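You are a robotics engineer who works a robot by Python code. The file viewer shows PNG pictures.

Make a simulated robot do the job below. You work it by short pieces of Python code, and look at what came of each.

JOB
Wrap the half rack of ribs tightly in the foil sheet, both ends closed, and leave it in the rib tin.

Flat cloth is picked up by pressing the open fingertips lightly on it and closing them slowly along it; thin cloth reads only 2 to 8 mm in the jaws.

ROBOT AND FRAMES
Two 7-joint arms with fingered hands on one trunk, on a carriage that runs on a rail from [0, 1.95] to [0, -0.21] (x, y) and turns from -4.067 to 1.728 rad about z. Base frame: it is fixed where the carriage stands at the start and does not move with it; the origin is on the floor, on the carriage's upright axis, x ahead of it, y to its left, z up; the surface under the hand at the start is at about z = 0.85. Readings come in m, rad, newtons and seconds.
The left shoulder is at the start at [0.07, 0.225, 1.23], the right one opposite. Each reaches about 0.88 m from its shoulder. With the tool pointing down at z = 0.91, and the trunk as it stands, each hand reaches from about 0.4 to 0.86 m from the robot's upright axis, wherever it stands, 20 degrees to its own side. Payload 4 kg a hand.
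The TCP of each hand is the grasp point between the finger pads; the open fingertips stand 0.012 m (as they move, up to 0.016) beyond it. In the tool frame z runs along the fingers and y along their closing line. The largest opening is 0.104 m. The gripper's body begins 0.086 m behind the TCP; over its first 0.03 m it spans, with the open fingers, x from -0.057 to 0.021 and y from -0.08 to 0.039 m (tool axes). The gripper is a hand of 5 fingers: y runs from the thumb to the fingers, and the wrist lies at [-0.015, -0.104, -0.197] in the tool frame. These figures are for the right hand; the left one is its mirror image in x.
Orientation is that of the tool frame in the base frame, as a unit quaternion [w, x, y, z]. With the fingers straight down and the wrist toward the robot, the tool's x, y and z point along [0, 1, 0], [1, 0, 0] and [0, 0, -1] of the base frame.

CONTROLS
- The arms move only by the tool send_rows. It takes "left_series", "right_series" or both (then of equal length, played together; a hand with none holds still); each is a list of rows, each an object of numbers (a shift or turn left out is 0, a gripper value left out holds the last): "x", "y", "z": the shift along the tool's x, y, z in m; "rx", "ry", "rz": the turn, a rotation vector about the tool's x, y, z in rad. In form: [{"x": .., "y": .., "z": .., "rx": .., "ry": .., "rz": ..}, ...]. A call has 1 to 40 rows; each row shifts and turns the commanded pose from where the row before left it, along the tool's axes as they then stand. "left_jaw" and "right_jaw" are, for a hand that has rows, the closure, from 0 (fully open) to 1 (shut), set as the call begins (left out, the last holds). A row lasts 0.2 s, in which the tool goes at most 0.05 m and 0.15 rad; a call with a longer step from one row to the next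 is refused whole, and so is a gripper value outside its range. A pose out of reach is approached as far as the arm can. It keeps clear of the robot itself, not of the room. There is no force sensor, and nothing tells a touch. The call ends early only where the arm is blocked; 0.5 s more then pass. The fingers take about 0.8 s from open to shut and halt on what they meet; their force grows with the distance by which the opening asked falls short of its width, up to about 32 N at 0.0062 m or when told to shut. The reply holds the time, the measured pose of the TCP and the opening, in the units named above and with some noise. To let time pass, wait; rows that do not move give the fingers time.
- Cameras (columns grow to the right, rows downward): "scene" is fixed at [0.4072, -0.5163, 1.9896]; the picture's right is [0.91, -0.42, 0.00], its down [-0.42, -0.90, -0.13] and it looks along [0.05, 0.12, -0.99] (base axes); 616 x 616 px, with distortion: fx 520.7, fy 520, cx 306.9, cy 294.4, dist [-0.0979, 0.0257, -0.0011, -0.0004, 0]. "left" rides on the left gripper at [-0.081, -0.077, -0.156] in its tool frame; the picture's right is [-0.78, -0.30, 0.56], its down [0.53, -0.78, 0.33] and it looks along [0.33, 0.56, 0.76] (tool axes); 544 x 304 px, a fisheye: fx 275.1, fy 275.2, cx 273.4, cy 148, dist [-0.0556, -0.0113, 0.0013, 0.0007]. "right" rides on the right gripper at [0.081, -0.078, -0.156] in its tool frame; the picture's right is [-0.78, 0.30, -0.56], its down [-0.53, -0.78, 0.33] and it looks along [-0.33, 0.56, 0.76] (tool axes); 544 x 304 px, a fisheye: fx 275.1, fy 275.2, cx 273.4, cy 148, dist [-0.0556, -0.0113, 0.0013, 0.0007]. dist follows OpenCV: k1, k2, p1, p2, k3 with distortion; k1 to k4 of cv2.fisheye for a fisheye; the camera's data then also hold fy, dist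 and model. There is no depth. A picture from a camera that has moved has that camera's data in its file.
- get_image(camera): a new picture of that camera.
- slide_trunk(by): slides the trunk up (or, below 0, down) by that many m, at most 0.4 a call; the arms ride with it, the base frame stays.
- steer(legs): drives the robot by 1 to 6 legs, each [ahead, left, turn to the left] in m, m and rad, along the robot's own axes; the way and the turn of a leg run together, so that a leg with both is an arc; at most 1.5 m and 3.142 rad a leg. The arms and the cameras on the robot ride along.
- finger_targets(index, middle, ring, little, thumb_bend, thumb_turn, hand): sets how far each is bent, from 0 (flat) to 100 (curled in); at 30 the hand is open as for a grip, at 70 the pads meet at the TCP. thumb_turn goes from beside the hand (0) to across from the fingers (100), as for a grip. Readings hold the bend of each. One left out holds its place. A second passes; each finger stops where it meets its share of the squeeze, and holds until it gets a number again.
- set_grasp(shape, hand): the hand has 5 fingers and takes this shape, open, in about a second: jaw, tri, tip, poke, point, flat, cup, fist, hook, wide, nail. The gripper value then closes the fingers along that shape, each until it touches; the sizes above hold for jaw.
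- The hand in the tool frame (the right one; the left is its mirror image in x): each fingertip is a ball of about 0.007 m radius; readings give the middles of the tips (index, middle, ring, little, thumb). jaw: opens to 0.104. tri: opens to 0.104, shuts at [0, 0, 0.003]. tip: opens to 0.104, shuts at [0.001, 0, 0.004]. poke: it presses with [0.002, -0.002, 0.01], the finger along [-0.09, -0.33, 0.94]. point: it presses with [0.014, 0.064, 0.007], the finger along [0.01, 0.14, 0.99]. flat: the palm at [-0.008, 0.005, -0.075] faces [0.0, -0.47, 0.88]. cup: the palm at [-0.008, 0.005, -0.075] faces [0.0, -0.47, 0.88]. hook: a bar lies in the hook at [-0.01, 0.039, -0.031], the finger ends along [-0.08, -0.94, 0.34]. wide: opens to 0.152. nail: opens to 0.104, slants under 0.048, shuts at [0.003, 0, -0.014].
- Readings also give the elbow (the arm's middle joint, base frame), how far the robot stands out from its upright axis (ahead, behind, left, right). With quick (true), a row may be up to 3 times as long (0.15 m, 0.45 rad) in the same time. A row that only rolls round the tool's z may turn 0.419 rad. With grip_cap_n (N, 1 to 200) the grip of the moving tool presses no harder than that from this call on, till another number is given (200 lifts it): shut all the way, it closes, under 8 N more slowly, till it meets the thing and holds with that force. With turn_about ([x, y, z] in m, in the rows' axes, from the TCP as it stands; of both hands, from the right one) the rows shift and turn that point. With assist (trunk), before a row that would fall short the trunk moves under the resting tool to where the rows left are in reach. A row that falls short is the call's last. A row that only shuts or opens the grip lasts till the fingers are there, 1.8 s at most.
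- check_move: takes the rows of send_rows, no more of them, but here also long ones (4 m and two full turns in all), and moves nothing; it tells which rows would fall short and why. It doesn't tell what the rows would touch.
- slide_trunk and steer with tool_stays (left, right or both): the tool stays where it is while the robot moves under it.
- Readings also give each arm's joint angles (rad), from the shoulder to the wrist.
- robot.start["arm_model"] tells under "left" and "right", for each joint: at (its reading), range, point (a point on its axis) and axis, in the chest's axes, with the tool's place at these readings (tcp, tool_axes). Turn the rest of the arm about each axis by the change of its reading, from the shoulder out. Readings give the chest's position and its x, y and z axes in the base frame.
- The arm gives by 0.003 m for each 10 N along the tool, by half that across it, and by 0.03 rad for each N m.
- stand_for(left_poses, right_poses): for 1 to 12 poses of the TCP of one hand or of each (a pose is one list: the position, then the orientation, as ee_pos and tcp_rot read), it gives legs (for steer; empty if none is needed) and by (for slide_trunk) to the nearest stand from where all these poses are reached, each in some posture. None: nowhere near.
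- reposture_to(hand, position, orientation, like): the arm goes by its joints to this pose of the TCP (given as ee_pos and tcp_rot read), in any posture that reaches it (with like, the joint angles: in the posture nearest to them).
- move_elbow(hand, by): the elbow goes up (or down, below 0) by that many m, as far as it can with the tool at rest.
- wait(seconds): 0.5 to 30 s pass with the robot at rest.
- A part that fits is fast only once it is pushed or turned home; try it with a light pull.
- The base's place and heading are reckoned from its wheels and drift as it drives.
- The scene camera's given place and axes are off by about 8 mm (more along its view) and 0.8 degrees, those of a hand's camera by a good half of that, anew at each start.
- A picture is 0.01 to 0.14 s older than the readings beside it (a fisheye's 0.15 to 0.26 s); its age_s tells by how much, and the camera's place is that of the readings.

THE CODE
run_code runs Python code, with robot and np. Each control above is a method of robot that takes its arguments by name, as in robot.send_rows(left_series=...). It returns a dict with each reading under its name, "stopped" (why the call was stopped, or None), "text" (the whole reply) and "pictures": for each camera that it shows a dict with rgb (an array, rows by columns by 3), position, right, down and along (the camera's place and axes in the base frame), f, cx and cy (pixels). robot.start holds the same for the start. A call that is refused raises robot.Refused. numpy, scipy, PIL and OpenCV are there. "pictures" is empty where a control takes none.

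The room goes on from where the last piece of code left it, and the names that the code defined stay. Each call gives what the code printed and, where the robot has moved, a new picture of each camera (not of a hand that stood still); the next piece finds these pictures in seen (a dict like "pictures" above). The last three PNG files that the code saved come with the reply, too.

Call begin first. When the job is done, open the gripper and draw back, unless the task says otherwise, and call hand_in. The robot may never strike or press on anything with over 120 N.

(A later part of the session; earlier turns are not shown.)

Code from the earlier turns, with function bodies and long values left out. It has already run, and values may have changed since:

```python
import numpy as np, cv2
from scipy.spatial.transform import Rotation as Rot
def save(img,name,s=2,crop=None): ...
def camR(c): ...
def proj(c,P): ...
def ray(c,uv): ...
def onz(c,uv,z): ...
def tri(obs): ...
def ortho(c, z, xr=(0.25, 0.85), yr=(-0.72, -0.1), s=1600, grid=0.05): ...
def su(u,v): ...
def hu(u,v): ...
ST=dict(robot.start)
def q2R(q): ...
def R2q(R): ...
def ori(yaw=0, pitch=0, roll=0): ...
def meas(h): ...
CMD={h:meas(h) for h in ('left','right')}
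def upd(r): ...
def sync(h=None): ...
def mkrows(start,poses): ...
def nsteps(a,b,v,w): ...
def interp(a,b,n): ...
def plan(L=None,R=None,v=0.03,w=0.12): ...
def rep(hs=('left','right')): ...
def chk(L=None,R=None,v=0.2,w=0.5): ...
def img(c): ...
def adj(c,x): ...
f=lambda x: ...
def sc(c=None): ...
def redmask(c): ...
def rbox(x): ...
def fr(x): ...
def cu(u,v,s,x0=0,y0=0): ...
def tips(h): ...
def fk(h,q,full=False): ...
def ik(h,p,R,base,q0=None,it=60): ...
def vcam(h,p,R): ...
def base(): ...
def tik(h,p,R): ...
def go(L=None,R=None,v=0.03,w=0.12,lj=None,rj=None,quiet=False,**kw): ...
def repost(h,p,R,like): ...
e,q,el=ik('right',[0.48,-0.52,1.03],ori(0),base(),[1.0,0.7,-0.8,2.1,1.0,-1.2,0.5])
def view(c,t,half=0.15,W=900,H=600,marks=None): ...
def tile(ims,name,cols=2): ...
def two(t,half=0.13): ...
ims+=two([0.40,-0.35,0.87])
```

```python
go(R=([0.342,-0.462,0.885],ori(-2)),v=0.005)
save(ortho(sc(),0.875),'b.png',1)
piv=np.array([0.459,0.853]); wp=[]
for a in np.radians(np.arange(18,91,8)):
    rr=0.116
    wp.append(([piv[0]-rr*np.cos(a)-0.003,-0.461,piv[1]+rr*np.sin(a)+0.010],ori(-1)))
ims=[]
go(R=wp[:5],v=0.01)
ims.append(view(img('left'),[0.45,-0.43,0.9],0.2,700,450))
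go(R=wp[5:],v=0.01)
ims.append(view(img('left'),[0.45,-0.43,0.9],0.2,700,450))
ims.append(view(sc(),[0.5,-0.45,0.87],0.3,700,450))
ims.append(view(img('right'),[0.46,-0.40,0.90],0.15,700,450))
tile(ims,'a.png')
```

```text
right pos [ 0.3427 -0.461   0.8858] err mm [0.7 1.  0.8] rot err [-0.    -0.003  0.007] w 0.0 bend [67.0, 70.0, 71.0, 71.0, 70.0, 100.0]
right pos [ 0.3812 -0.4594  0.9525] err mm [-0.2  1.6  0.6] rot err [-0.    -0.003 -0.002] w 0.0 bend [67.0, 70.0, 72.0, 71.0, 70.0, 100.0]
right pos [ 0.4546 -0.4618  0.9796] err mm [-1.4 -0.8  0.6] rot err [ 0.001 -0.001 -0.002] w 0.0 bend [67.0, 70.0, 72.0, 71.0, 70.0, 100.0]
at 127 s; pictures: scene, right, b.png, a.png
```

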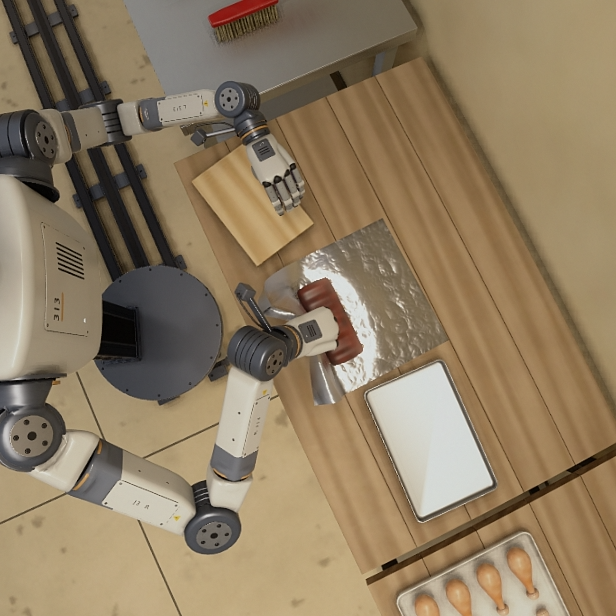

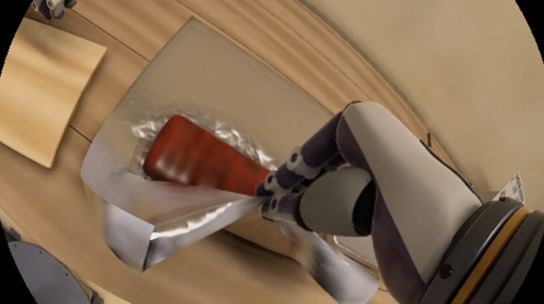

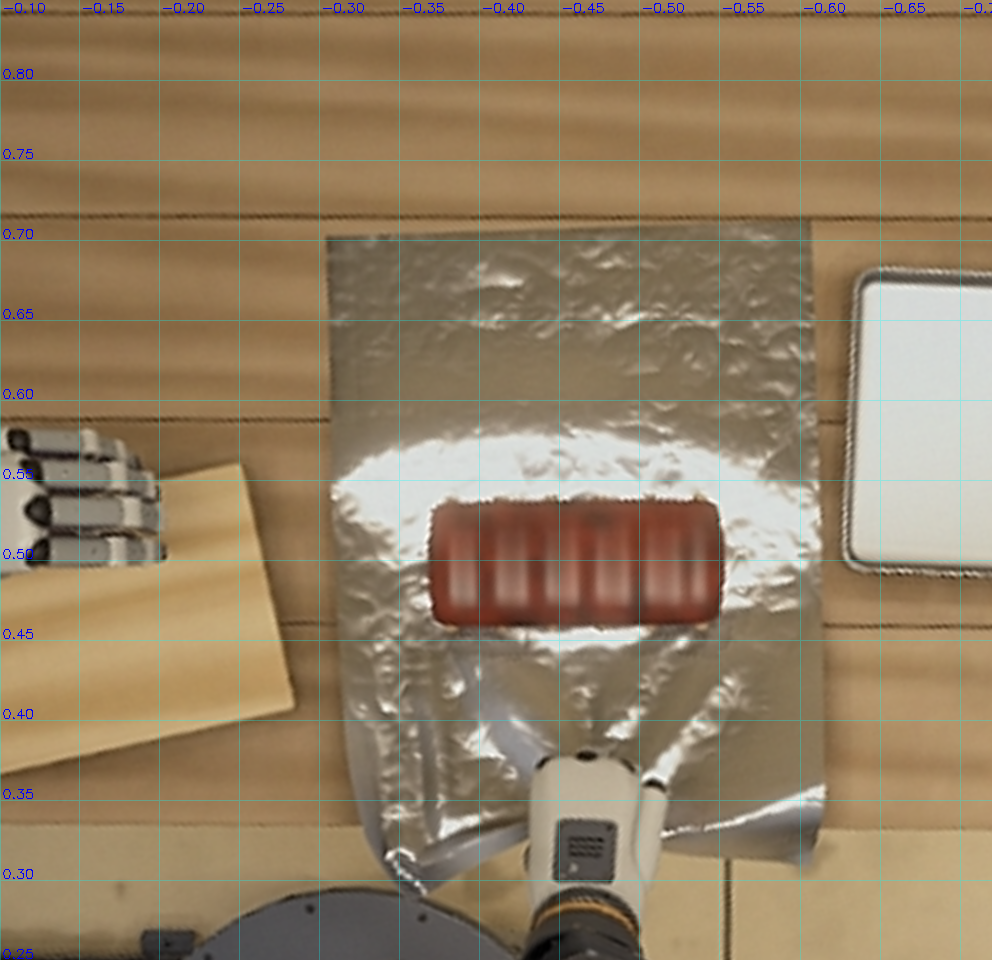

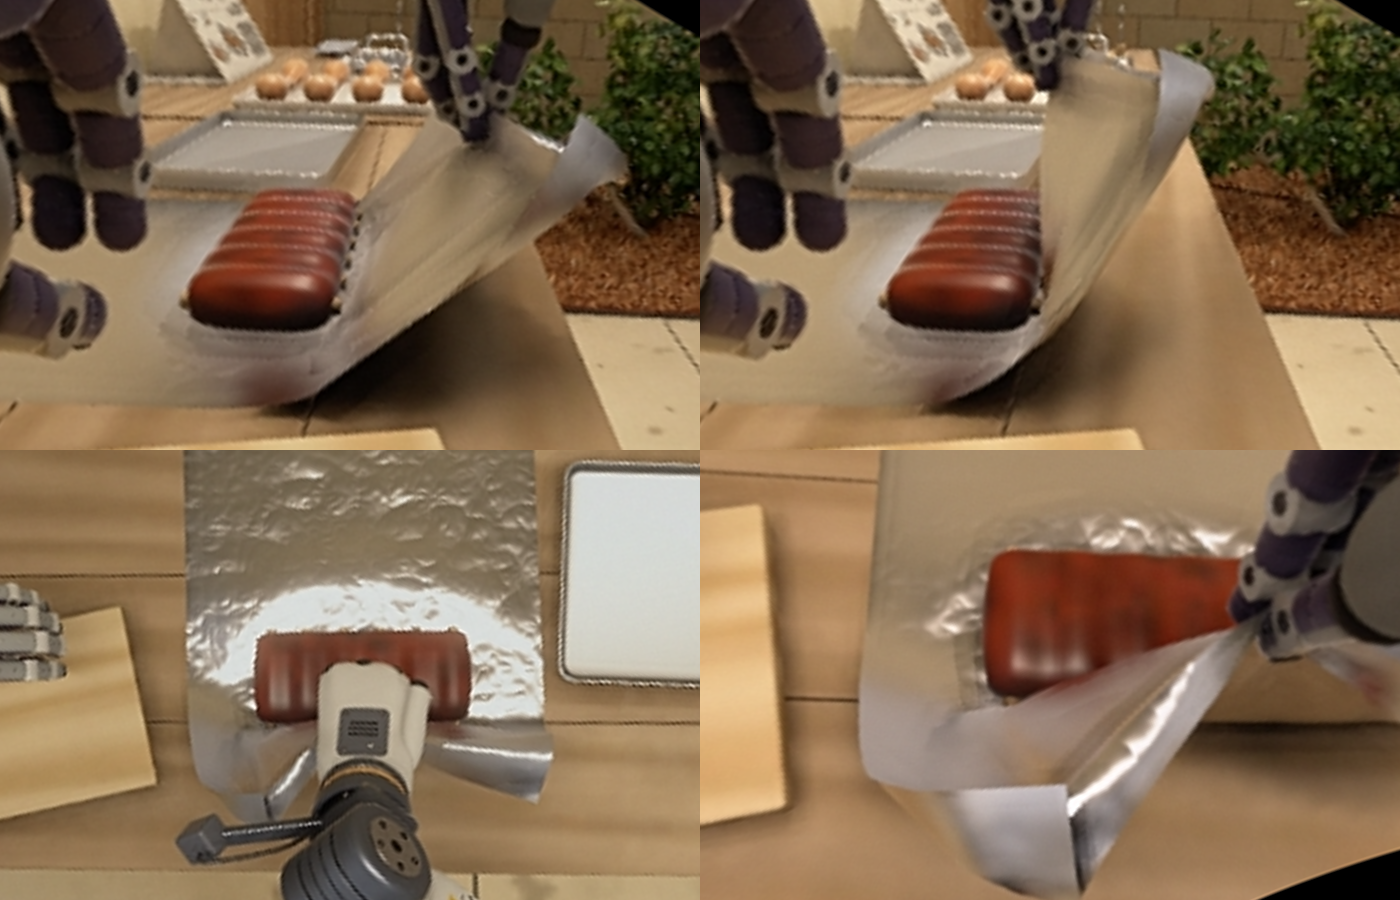

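```python
def nearpose(a,pitch,rr=0.081,y=-0.461):
    R=ori(-1,pitch); a=np.radians(a)
    p=np.array([0.468-rr*np.cos(a),y,0.884+rr*np.sin(a)])-0.010*R[:,2]-0.003*R[:,1]
    return (p,R)
chk(R=[nearpose(100,-10),nearpose(130,-35),nearpose(170,-45)])
ims=[]
go(R=[nearpose(95,-10),nearpose(108,-20),nearpose(120,-30)],v=0.01,w=0.06)
ims.append(view(img('left'),[0.47,-0.43,0.9],0.2,700,450)); ims.append(view(sc(),[0.5,-0.45,0.87],0.25,700,450))
go(R=[nearpose(132,-37),nearpose(145,-43)],v=0.01,w=0.06)
ims.append(view(img('left'),[0.47,-0.43,0.9],0.2,700,450)); ims.append(view(sc(),[0.5,-0.45,0.87],0.25,700,450))
tile(ims,'a.png')
```

```text
every row is in reach
right fingertips at the last pose, as now bent (base frame): [[0.552, -0.454, 0.901], [0.552, -0.472, 0.9], [0.551, -0.489, 0.907], [0.562, -0.504, 0.914], [0.546, -0.462, 0.908]]
right pos [ 0.5102 -0.4626  0.9653] err mm [-0.7 -1.6  1. ] rot err [ 0.    -0.004  0.001] w 0.0 bend [67.0, 70.0, 72.0, 71.0, 70.0, 100.0]
right pos [ 0.5396 -0.4608  0.94  ] err mm [0.6 0.3 0.2] rot err [-0.004 -0.003  0.001] w 0.0 bend [67.0, 70.0, 72.0, 71.0, 70.0, 100.0]
at 131 s; pictures: scene, right, a.png
```

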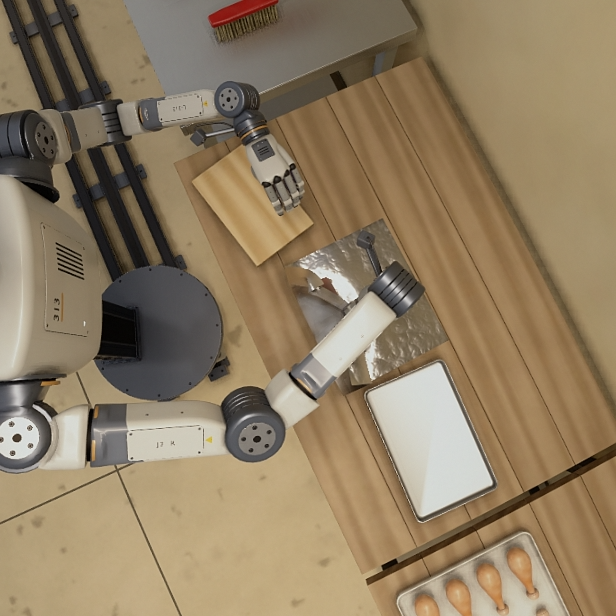

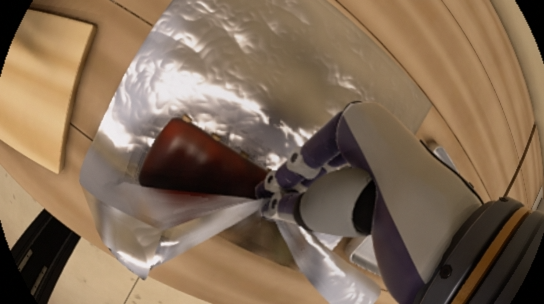

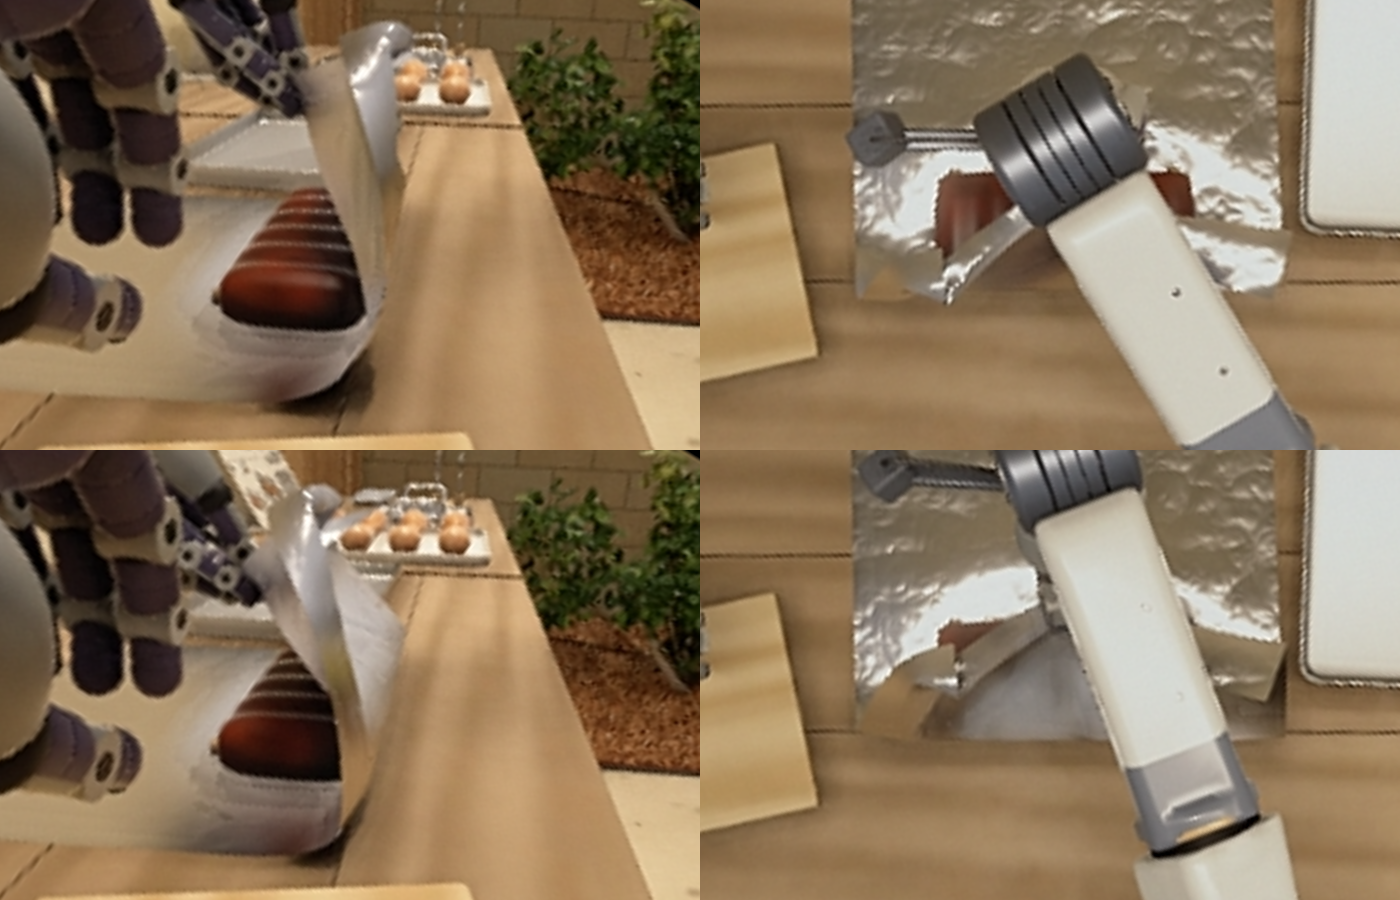

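```python
ims=[]
go(R=[nearpose(157,-47,0.082),nearpose(168,-50,0.083)],v=0.008,w=0.06)
ims.append(view(img('left'),[0.49,-0.43,0.9],0.17,700,450)); ims.append(view(sc(),[0.5,-0.45,0.87],0.25,700,450))
go(R=[nearpose(180,-50,0.084)],v=0.008,w=0.06)
ims.append(view(img('left'),[0.49,-0.43,0.9],0.17,700,450)); ims.append(view(img('right'),[0.5,-0.40,0.89],0.15,700,450))
tile(ims,'a.png'); print(ST['right_elbow'])
```

```text
right pos [ 0.5544 -0.4611  0.909 ] err mm [-0.5  0.  -1. ] rot err [ 0.002 -0.004 -0.001] w 0.0 bend [67.0, 70.0, 72.0, 71.0, 70.0, 100.0]
right pos [ 0.5571 -0.4595  0.8939] err mm [-0.6  1.6  1.2] rot err [ 0.002 -0.003 -0.004] w 0.0 bend [67.0, 70.0, 72.0, 71.0, 70.0, 100.0]
[0.3249, -0.4667, 1.1578]
at 134 s; pictures: scene, right, a.png
```

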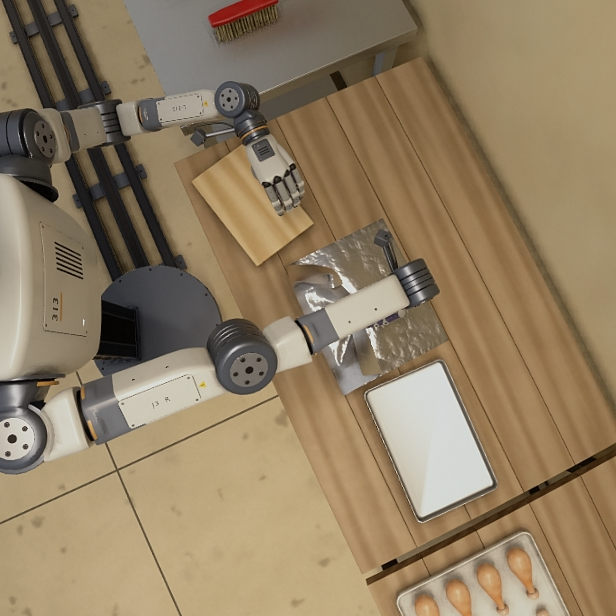

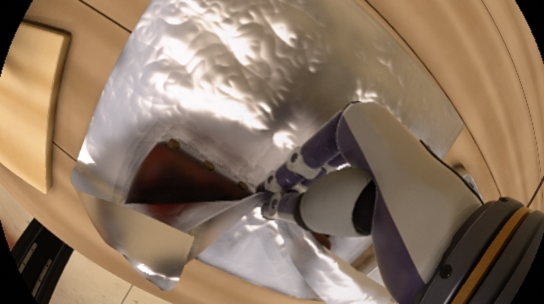

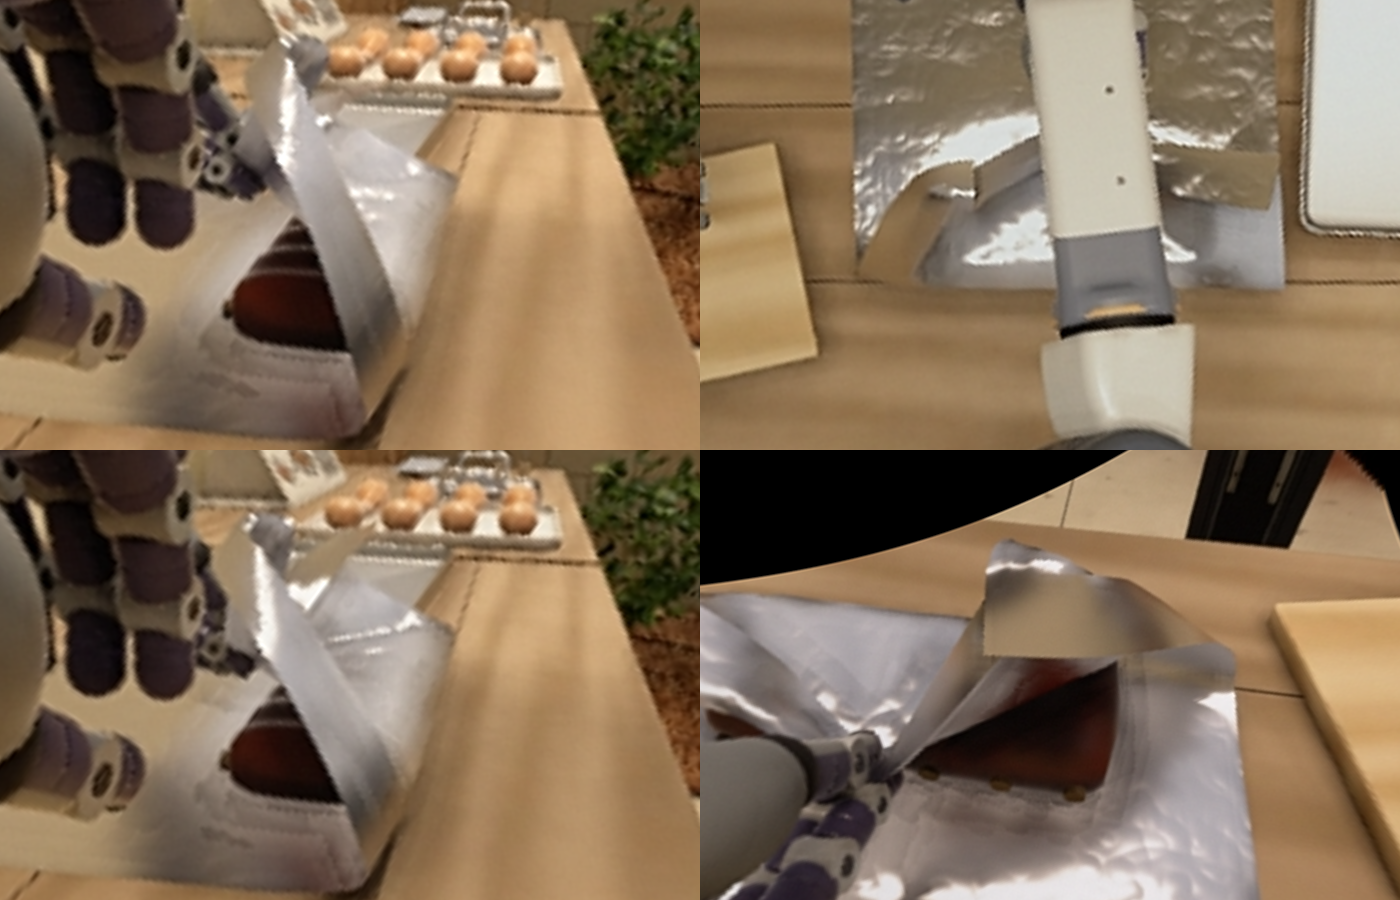

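```python
vl,vr=ims[2],ims[3]
print('top',tri([(vl,(255,65)),(vr,(303,92))]))
chk(L=[([0.42,-0.28,0.98],ori(-45,20)),([0.42,-0.35,0.94],ori(-25,20)),([0.52,-0.36,0.90],ori(-25,10))])
go(L=[([0.42,-0.27,0.98],ori(-45,20)),([0.41,-0.345,0.95],ori(-25,20))],lj=0.7)
tile([view(img('left'),[0.49,-0.40,0.9],0.16),view(img('right'),[0.49,-0.38,0.90],0.15)],'a.png',1); print(tips('left'))
```

```text
top (array([ 0.5284, -0.4076,  0.9785]), [0.0006, 0.0006])
every row is in reach
left fingertips at the last pose, as now bent (base frame): [[0.53, -0.372, 0.898], [0.537, -0.357, 0.898], [0.544, -0.342, 0.902], [0.55, -0.329, 0.914], [0.51, -0.356, 0.894]]
t: 137.0
left hand out of reach, approached as far as the arm can: row 7 (row 7: joint 4, 5, 7 at its end (1 is at the shoulder); short by 0.009 m and 0.07 rad)
left joints allow a turn about the tool's z of: [5.585, 0.0]
left pos [ 0.4266 -0.2653  0.9778] err mm [16.6 79.7 27.8] rot err [-0.032 -0.014 -0.406] w 0.031 bend [58.0, 58.0, 58.0, 58.0, 58.0, 100.0]
Traceback (most recent call last):
  File "code30", line 5, in <module>
    go(L=[([0.42,-0.27,0.98],ori(-45,20)),([0.41,-0.345,0.95],ori(-25,20))],lj=0.7)
    ~~^^^^^^^^^^^^^^^^^^^^^^^^^^^^^^^^^^^^^^^^^^^^^^^^^^^^^^^^^^^^^^^^^^^^^^^^^^^^^
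  File "code15", line 14, in go
    rep(out.keys()); sync(); raise RuntimeError('stopped/short')
                             ^^^^^^^^^^^^^^^^^^^^^^^^^^^^^^^^^^^
RuntimeError: stopped/short
at 137 s; pictures: scene, left
```

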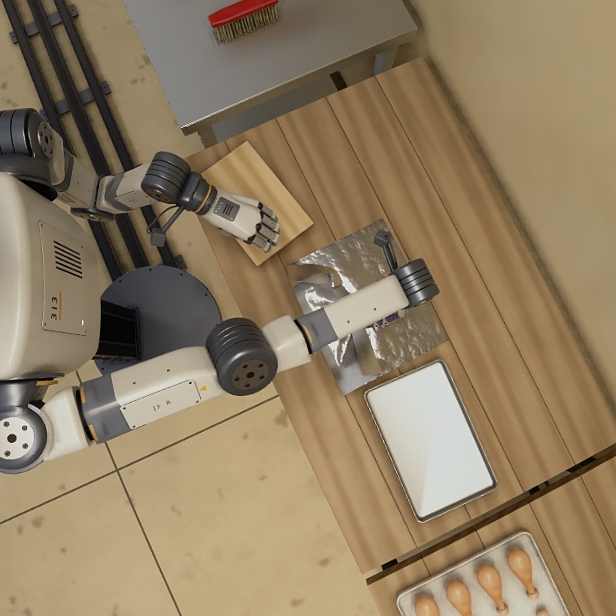

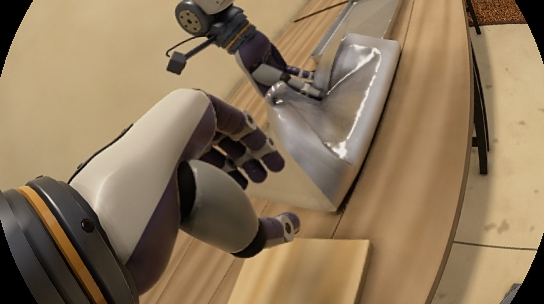

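```python
print(ST['left_joint angles'],ST['left_elbow'])
for q0 in ([1.0,0.7,-0.8,2.1,1.0,-1.2,0.5],[1.4,0.7,-1.3,2.1,0.8,-1.2,1.0]):
  for p,R in [([0.45,-0.22,1.02],ori(-50,10)),([0.41,-0.345,0.95],ori(-25,20)),([0.41,-0.345,0.95],ori(-40,20)),([0.52,-0.36,0.90],ori(-30,10))]:
    print(ik('left',p,R,base(),q0))
save(view(img('left'),[0.49,-0.42,0.9],0.16),'a.png',1)
```

```text
[-0.065, 0.08, -0.227, 2.506, -2.859, 1.414, 3.018] [0.1415, 0.0048, 0.8963]
(np.float64(1.3799280368781957e-05), array([ 0.7368,  1.0008, -0.8243,  2.4774,  0.7713, -1.2611,  0.7245]), array([0.363 , 0.2005, 1.1005]))
(np.float64(0.0001635786755883517), array([ 0.6387,  0.3779, -1.2786,  2.2966, -0.2115, -1.7449,  1.1772]), array([0.3604, 0.021 , 0.9805]))
(np.float64(1.042403420647415e-06), array([ 0.5977,  0.5087, -1.1837,  2.3425, -0.0519, -1.4547,  0.998 ]), array([0.3561, 0.0666, 0.9878]))
(np.float64(0.00012041849766520455), array([ 0.7246,  0.4355, -1.0999,  1.9322,  0.1751, -1.3745,  0.9949]), array([0.3846, 0.0335, 1.006 ]))
(np.float64(1.460221706665491e-05), array([ 1.2174,  1.1245, -1.3603,  2.4774,  0.7584, -1.0695,  0.9406]), array([0.3827, 0.2149, 1.1835]))
(np.float64(9.835793319775256e-05), array([ 1.0537,  0.42  , -1.6457,  2.2965,  0.0251, -1.7833,  1.5887]), array([0.4392, 0.0076, 1.0777]))
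(np.float64(7.5195223062707405e-06), array([ 1.0337,  0.5767, -1.6029,  2.3425,  0.0432, -1.4565,  1.4001]), array([0.4337, 0.0604, 1.0845]))
(np.float64(5.556814027778227e-07), array([ 1.0861,  0.5218, -1.5206,  1.9319,  0.3162, -1.2883,  1.345 ]), array([0.4437, 0.0396, 1.0954]))
at 137 s; pictures: a.png
```

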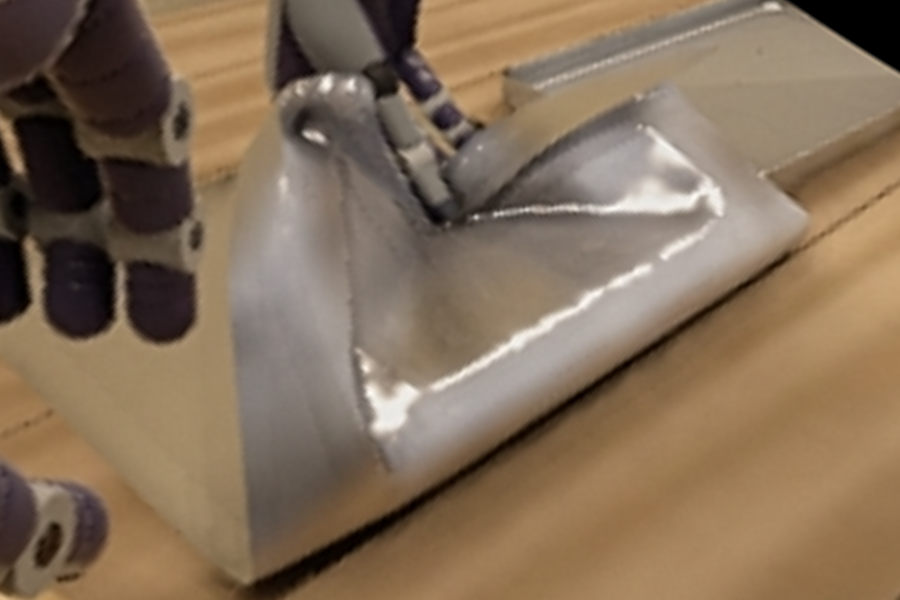

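```python
R0=meas('left')[1]
go(L=([0.45,-0.24,1.06],R0)); print(ST['left_joint angles'],ST['left_elbow'])
go(L=([0.50,-0.10,1.15],ori(-50,20))); print(ST['left_joint angles'],ST['left_elbow'])
e,q,el=ik('left',[0.52,-0.12,1.13],ori(-45,10),base(),[1.2,0.9,-1.2,2.2,0.8,-1.2,0.9]); print(e,q,el)
repost('left',[0.52,-0.12,1.13],ori(-45,10),q)
```

```text
t: 137.7
left hand out of reach, approached as far as the arm can: row 1 (row 1: joint 4, 5, 7 at its end (1 is at the shoulder); short by 0.022 m and 0.0 rad)
left joints allow a turn about the tool's z of: [5.585, 0.0]
left pos [ 0.4309 -0.2638  0.986 ] err mm [-19.1 -23.8 -74. ] rot err [ 0.001  0.003 -0.   ] w 0.031 bend [58.0, 58.0, 58.0, 58.0, 58.0, 100.0]
Traceback (most recent call last):
  File "code32", line 3, in <module>
    go(L=([0.45,-0.24,1.06],R0)); print(ST['left_joint angles'],ST['left_elbow'])
    ~~^^^^^^^^^^^^^^^^^^^^^^^^^^
  File "code15", line 14, in go
    rep(out.keys()); sync(); raise RuntimeError('stopped/short')
                             ^^^^^^^^^^^^^^^^^^^^^^^^^^^^^^^^^^^
RuntimeError: stopped/short
at 138 s; pictures: scene, left
```

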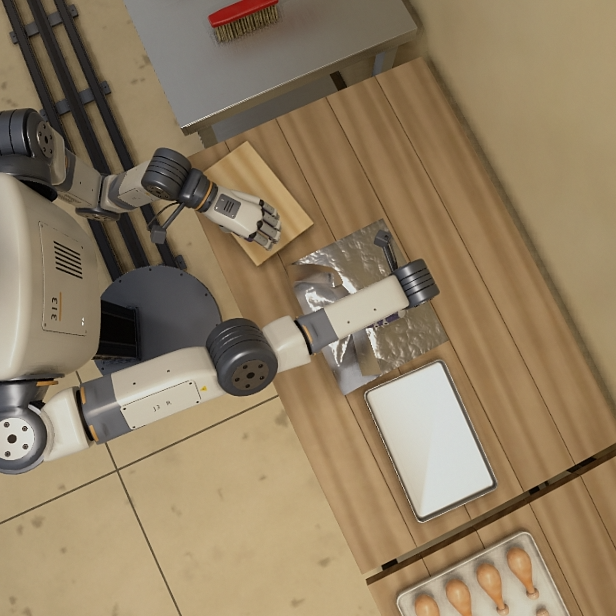

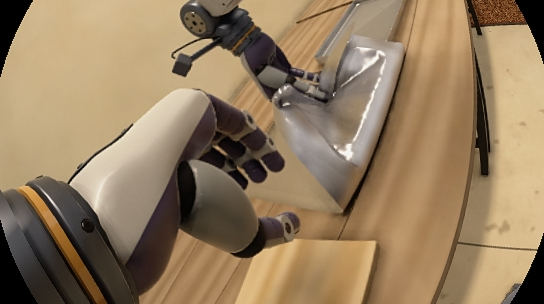

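```python
R0=meas('left')[1]
for p,R in [([0.50,-0.22,1.02],ori(-70,20)),([0.56,-0.15,1.10],ori(-70,20)),([0.56,-0.15,1.10],R0),([0.62,-0.05,1.15],ori(-60,20))]:
    chk(L=(p,R),v=0.03,w=0.1); print(ik('left',p,R,base(),ST['left_joint angles']))
```

```text
every row is in reach
left fingertips at the last pose, as now bent (base frame): [[0.502, -0.243, 1.023], [0.518, -0.238, 1.023], [0.533, -0.232, 1.027], [0.547, -0.224, 1.039], [0.493, -0.201, 1.009]]
(np.float64(1.265222181346124e-06), array([ 0.271 ,  0.315 ,  0.0551,  2.2269, -2.1333,  1.584 ,  2.7546]), array([0.2734, 0.0477, 0.9299]))
every row is in reach
left fingertips at the last pose, as now bent (base frame): [[0.562, -0.173, 1.103], [0.578, -0.168, 1.104], [0.593, -0.162, 1.107], [0.607, -0.154, 1.119], [0.553, -0.131, 1.089]]
(np.float64(1.6927378672546036e-06), array([ 0.537 ,  0.4191,  0.2233,  2.0398, -1.9372,  1.7829,  2.7387]), array([0.3504, 0.0595, 0.9804]))
every row is in reach
left fingertips at the last pose, as now bent (base frame): [[0.57, -0.171, 1.104], [0.584, -0.16, 1.104], [0.595, -0.149, 1.107], [0.605, -0.136, 1.119], [0.547, -0.136, 1.088]]
(np.float64(3.4762624465454596e-06), array([ 0.4775,  0.2628,  0.2622,  2.2483, -2.3267,  1.8015,  2.9444]), array([0.3276, 0.0154, 0.9542]))
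every row is in reach
left fingertips at the last pose, as now bent (base frame): [[0.626, -0.073, 1.153], [0.641, -0.065, 1.154], [0.654, -0.056, 1.157], [0.667, -0.046, 1.169], [0.61, -0.033, 1.139]]
(np.float64(3.099969902147388e-05), array([ 0.6785,  0.5648,  0.3577,  1.8356, -1.9295,  1.8489,  2.705 ]), array([0.3819, 0.0968, 1.0268]))
at 138 s; pictures: scene
```

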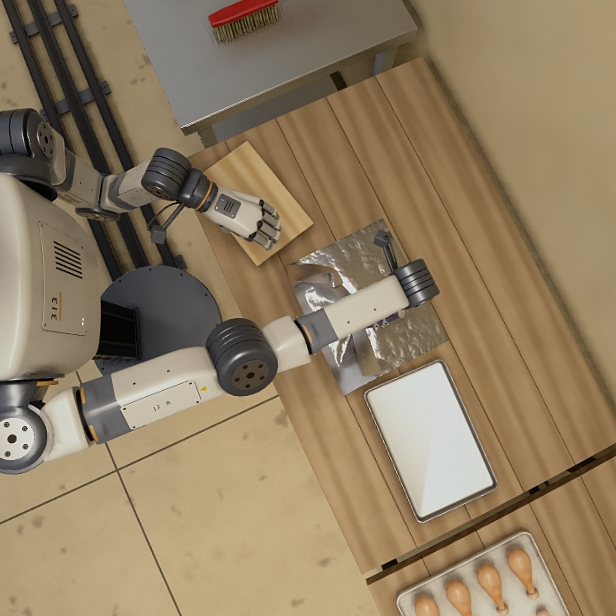

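```python
go(L=([0.49,-0.22,1.03],ori(-72,20)),v=0.02,w=0.08); print(ST['left_joint angles'],ST['left_elbow'])
r=upd(robot.move_elbow(hand='left',by=0.28)); print(r['text'][:200]); print(ST['left_joint angles'],ST['left_elbow']); rep()
```

```text
left pos [ 0.491  -0.2205  1.0312] err mm [ 1.  -0.5  1.2] rot err [ 0.003 -0.002 -0.002] w 0.031 bend [58.0, 58.0, 58.0, 58.0, 58.0, 100.0]
[0.297, 0.297, 0.07, 2.251, -2.108, 1.644, 2.759] [0.278, 0.0404, 0.9288]
t: 140.8
left_ee_pos: [0.4898, -0.2202, 1.03]
left_tcp_rot: [0.17, 0.973, 0.154, 0.03]
left_grip_width: 0.031
left_shape: jaw
left_bend: [58.0, 58.0, 58.0, 58.0, 58.0, 100.0]
left_fingertips: [[-0.005
[0.36, 0.829, -0.267, 2.253, -1.92, 1.133, 3.005] [0.3153, 0.1826, 1.0196]
left pos [ 0.4898 -0.2202  1.03  ] err mm [-0.2 -0.2  0. ] rot err [ 0.004 -0.005  0.001] w 0.031 bend [58.0, 58.0, 58.0, 58.0, 58.0, 100.0]
right pos [ 0.5565 -0.4611  0.8937] err mm [0.2 0.1 0.1] rot err [ 0.001 -0.003  0.001] w 0.0 bend [67.0, 70.0, 72.0, 71.0, 70.0, 100.0]
at 141 s; pictures: scene, left
```

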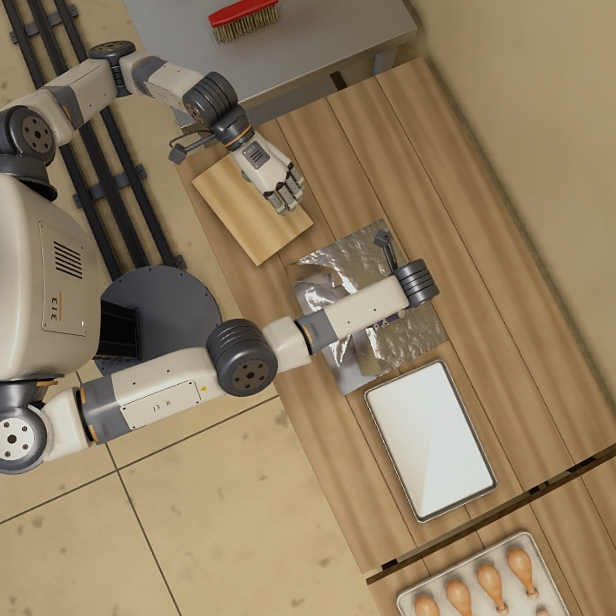

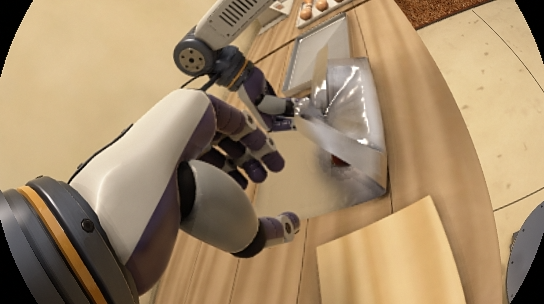

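```python
go(L=([0.58,-0.10,1.15],ori(-75,25)),v=0.025,w=0.08); print(ST['left_joint angles'],ST['left_elbow'])
e,q,el=ik('left',[0.58,-0.10,1.15],ori(-70,15),base(),[1.3,0.9,-1.2,2.0,0.8,-1.0,0.6]); print(e,q,el)
repost('left',[0.58,-0.10,1.15],ori(-70,15),q)
```

```text
left pos [ 0.5786 -0.101   1.1503] err mm [-1.4 -1.   0.3] rot err [ 0.008 -0.     0.001] w 0.031 bend [58.0, 58.0, 58.0, 58.0, 58.0, 100.0]
[0.545, 1.012, -0.009, 1.881, -1.361, 1.311, 2.642] [0.3376, 0.2195, 1.0906]
9.21656401841813e-05 [ 1.3621  1.3767 -1.0951  1.9036  1.9674 -0.9939 -0.427 ] [0.3244 0.267  1.2274]
left pos [ 0.5789 -0.1002  1.15  ] err mm [-1.1 -0.2  0. ] rot err [-0.002 -0.006 -0.004] w 0.031 bend [58.0, 58.0, 58.0, 58.0, 58.0, 100.0]
[1.283, 1.372, -1.009, 1.906, 1.951, -1.004, -0.422] [0.3278, 0.2674, 1.2235]
at 148 s; pictures: scene, left
```

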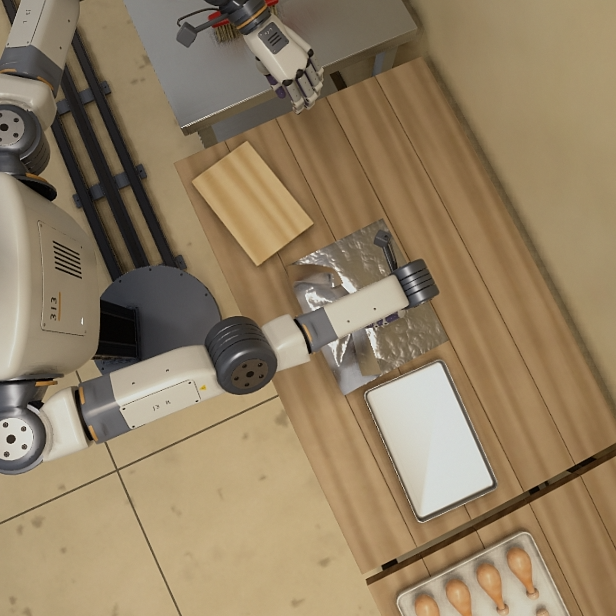

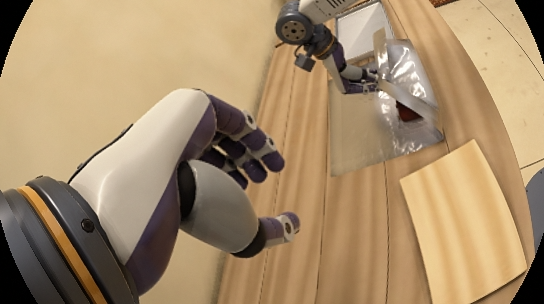

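```python
def rep(hs=('left','right')):
    for h in hs:
        p,R=meas(h); q=ST[h+'_joint angles']
        print(h,'pos',p,'err',np.round((p-CMD[h][0])*1000,1),'rerr %.3f'%Rot.from_matrix(R@CMD[h][1].T).magnitude(),'w',ST[h+'_grip_width'],'q',np.round(q,1),'elb',np.round(ST[h+'_elbow'],2))
Rl=ori(-40,0)
go(L=[([0.52,-0.25,1.05],ori(-45,5)),([0.48,-0.385,0.975],Rl)],lj=0.85)
ims=two([0.50,-0.39,0.92],0.14)
go(L=([0.492,-0.397,0.953],Rl),v=0.008)
ims+=two([0.50,-0.39,0.92],0.14)
tile(ims,'a.png'); print(tips('left'))
```

```text
left pos [ 0.4811 -0.3844  0.9755] err [1.1 0.6 0.5] rerr 0.005 w 0.0159 q [ 1.2  0.5 -1.4  2.   0.7 -1.4  1.1] elb [0.46 0.01 1.13]
left pos [ 0.491  -0.3969  0.9547] err [-1.   0.1  1.7] rerr 0.005 w 0.0159 q [ 1.2  0.4 -1.4  1.9  0.7 -1.3  1.1] elb [ 0.46 -0.    1.13]
[[ 0.4975 -0.4096  0.9498]
 [ 0.5094 -0.3983  0.9511]
 [ 0.5204 -0.3864  0.9539]
 [ 0.5326 -0.3764  0.9664]
 [ 0.478  -0.3862  0.9515]]
at 152 s; pictures: scene, left, a.png
```

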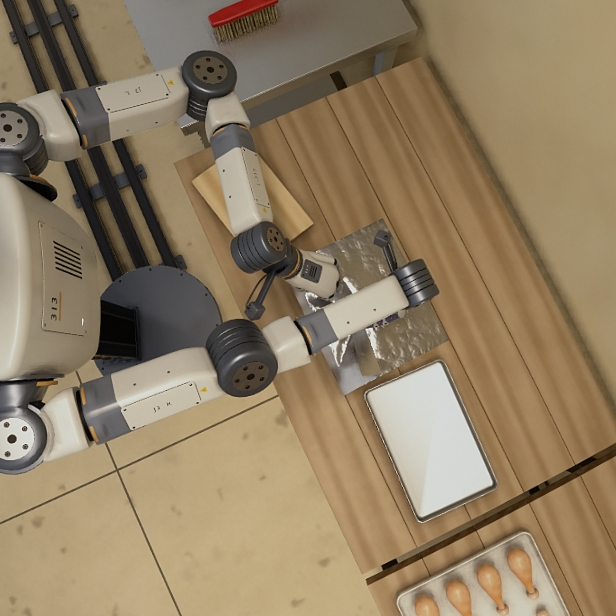

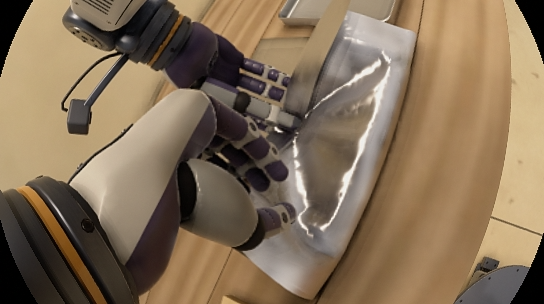

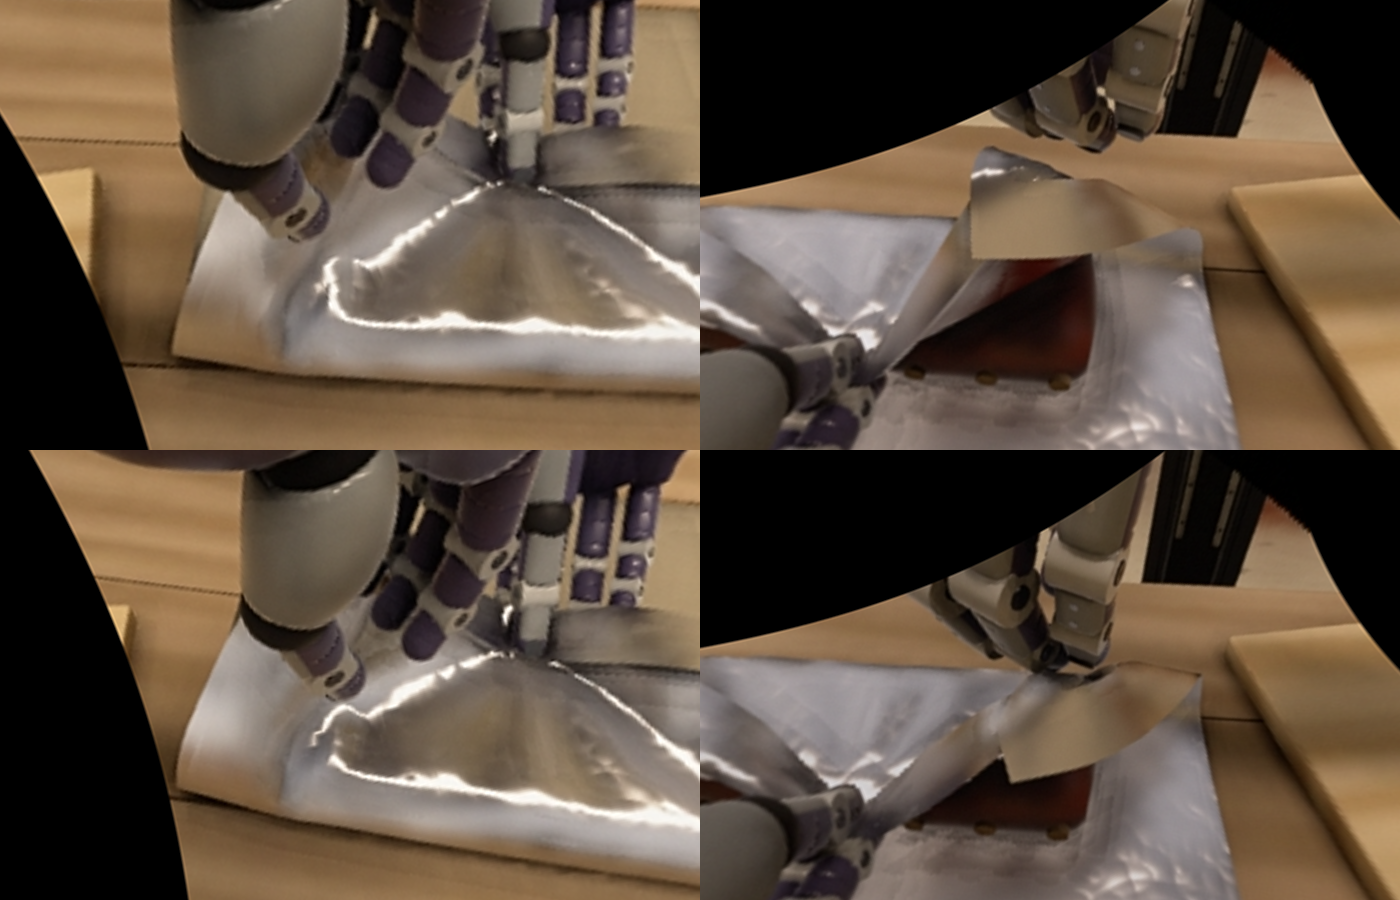

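```python
Rl=ori(-55,0)
go(L=([0.508,-0.388,0.925],Rl),v=0.007,w=0.06)
ims=two([0.51,-0.39,0.90],0.14)
go(L=([0.515,-0.38,0.902],Rl),v=0.005,w=0.06)
ims+=two([0.51,-0.39,0.90],0.14)
tile(ims,'a.png'); print(tips('left'))
```

```text
left pos [ 0.5086 -0.3883  0.9252] err [ 0.6 -0.3  0.2] rerr 0.004 w 0.0159 q [ 1.2  0.5 -1.5  1.8  0.8 -1.1  0.8] elb [0.46 0.03 1.12]
left pos [ 0.5141 -0.3807  0.9014] err [-0.9 -0.7 -0.6] rerr 0.003 w 0.0159 q [ 1.2  0.5 -1.5  1.8  0.8 -1.   0.8] elb [0.45 0.03 1.12]
[[ 0.5172 -0.3947  0.8965]
 [ 0.5316 -0.3868  0.898 ]
 [ 0.5452 -0.3781  0.9008]
 [ 0.5595 -0.3714  0.9134]
 [ 0.5043 -0.3671  0.8982]]
at 155 s; pictures: scene, left, a.png
```

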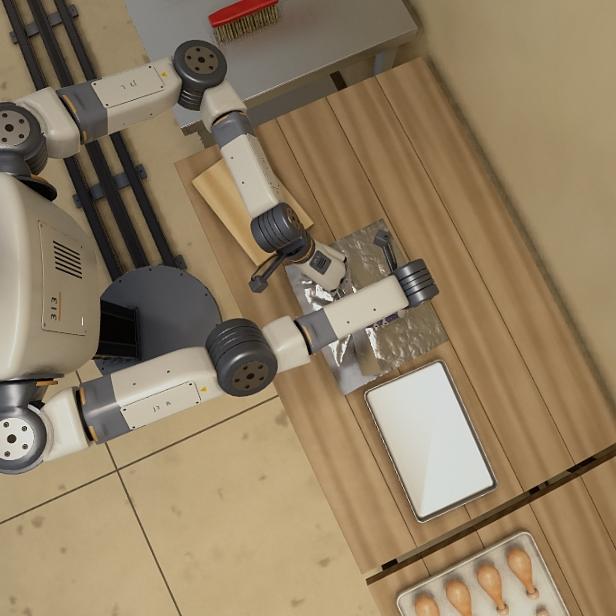

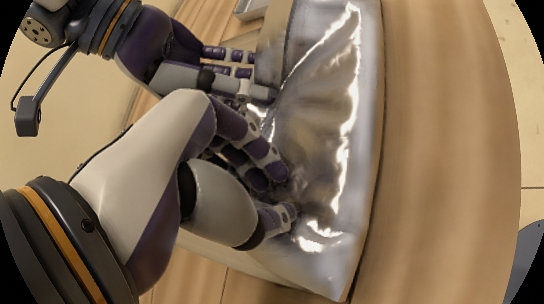

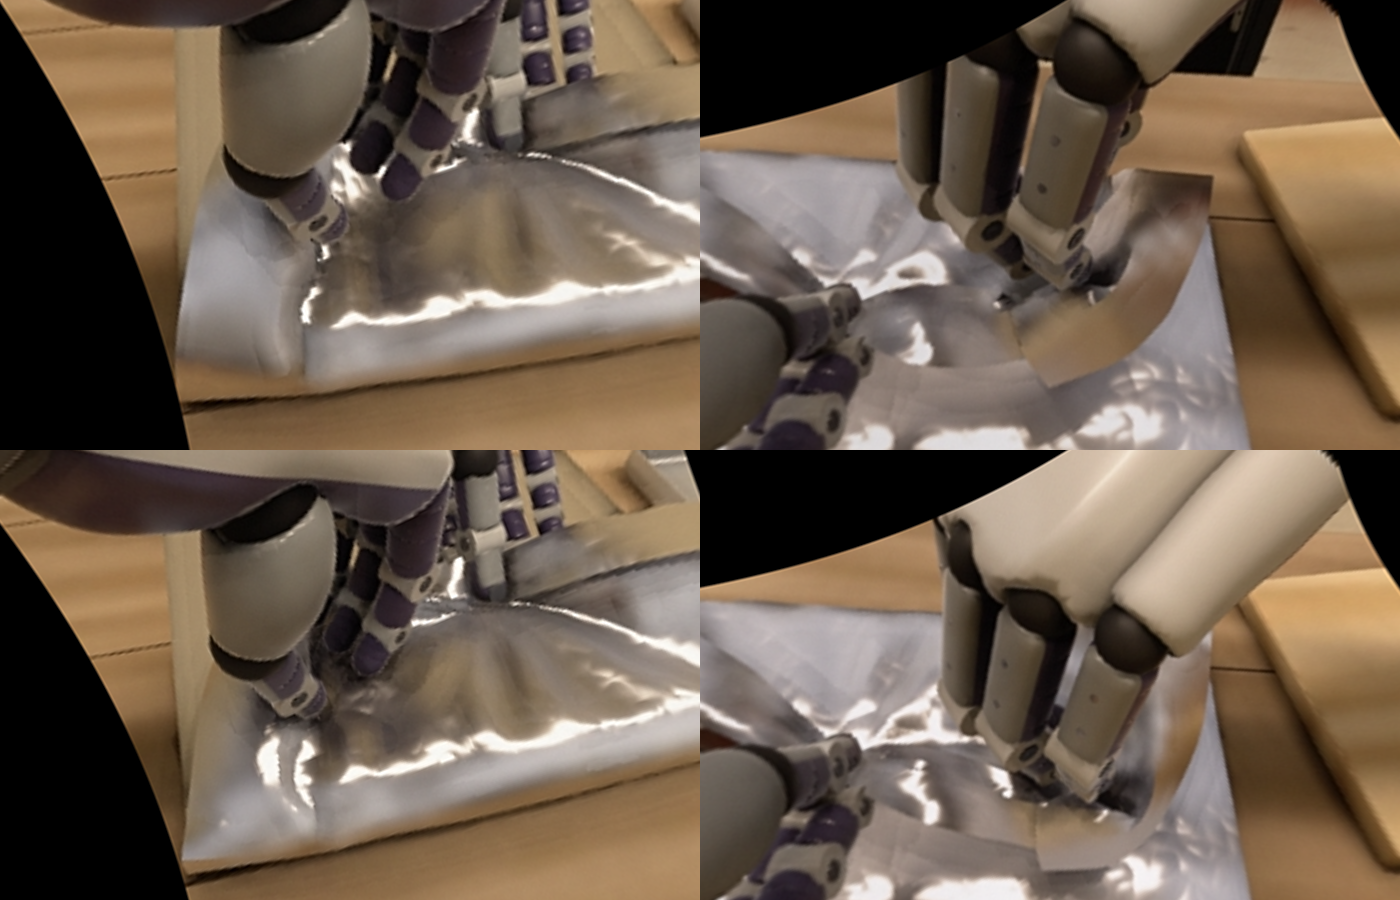

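```python
go(R=[(None,None)]*2,rj=0.78)
p,R=CMD['right']
go(R=(p-0.045*R[:,2],R),v=0.01)
go(R=[([0.60,-0.50,1.0],ori(0,-30)),([0.53,-0.62,1.02],ori(25,0))],v=0.025,w=0.09)
ims=two([0.51,-0.49,0.90],0.16); tile(ims,'a.png'); save(ortho(sc(),0.885,(0.35,0.75),(-0.7,-0.25),2000),'b.png',1)
```

```text
right pos [ 0.5565 -0.4608  0.8944] err [0.2 0.4 0.8] rerr 0.002 w 0.0244 q [ 1.3 -0.2 -0.8  0.2  0.7 -1.7  0. ] elb [ 0.32 -0.47  1.16]
t: 156.5
right hand out of reach, approached as far as the arm can: row 1 (row 1: the arm is stretched; short by 0.01 m and 0.0 rad)
right joints allow a turn about the tool's z of: [0.349, 0.0]
right pos [ 0.5564 -0.4608  0.8944] err [-34.2   1.2 -28.3] rerr 0.002 w 0.0244 q [ 1.3 -0.2 -0.8  0.2  0.7 -1.7  0. ] elb [ 0.32 -0.47  1.16]
Traceback (most recent call last):
  File "code38", line 4, in <module>
    go(R=(p-0.045*R[:,2],R),v=0.01)
    ~~^^^^^^^^^^^^^^^^^^^^^^^^^^^^^
  File "code15", line 14, in go
    rep(out.keys()); sync(); raise RuntimeError('stopped/short')
                             ^^^^^^^^^^^^^^^^^^^^^^^^^^^^^^^^^^^
RuntimeError: stopped/short
at 157 s; pictures: scene, right
```

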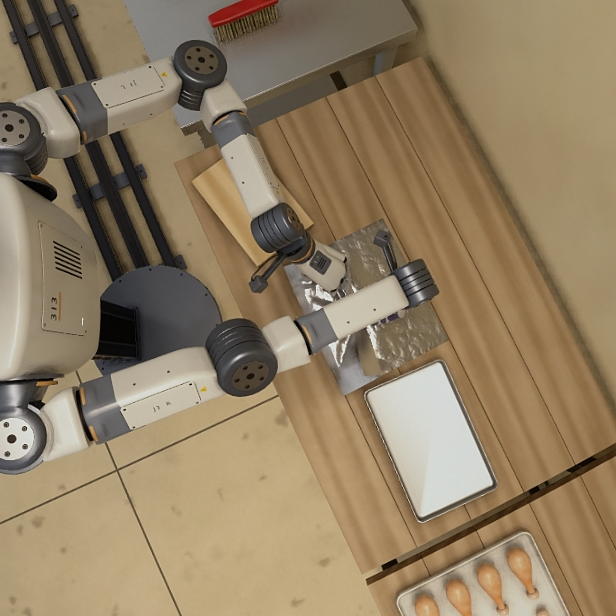

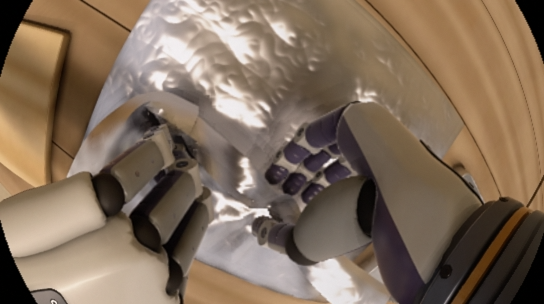

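```python
wp=[([0.565,-0.462,0.900],ori(-1,-42)),([0.585,-0.465,0.925],ori(-1,-28)),([0.59,-0.50,1.0],ori(0,-15)),([0.53,-0.62,1.02],ori(25,0))]
chk(R=wp)
go(R=wp[:2],v=0.01,w=0.07)
go(R=wp[2:],v=0.025,w=0.09)
ims=two([0.51,-0.49,0.90],0.16); tile(ims,'a.png'); save(ortho(sc(),0.885,(0.35,0.75),(-0.7,-0.25),2000),'b.png',1)
```

```text
every row is in reach
right fingertips at the last pose, as now bent (base frame): [[0.545, -0.607, 1.015], [0.553, -0.622, 1.015], [0.56, -0.637, 1.019], [0.568, -0.649, 1.031], [0.513, -0.629, 1.017]]
right pos [ 0.5863 -0.4667  0.9233] err [ 1.3 -1.7 -1.7] rerr 0.010 w 0.0244 q [ 1.1  0.1 -0.9  1.   0.8 -1.6  0.3] elb [ 0.28 -0.56  1.1 ]
right pos [ 0.5297 -0.6202  1.0187] err [-0.3 -0.2 -1.3] rerr 0.005 w 0.0244 q [ 0.9  0.6 -0.6  1.5  1.1 -1.4 -0.3] elb [ 0.16 -0.7   1.08]
at 161 s; pictures: scene, right, a.png, b.png
```

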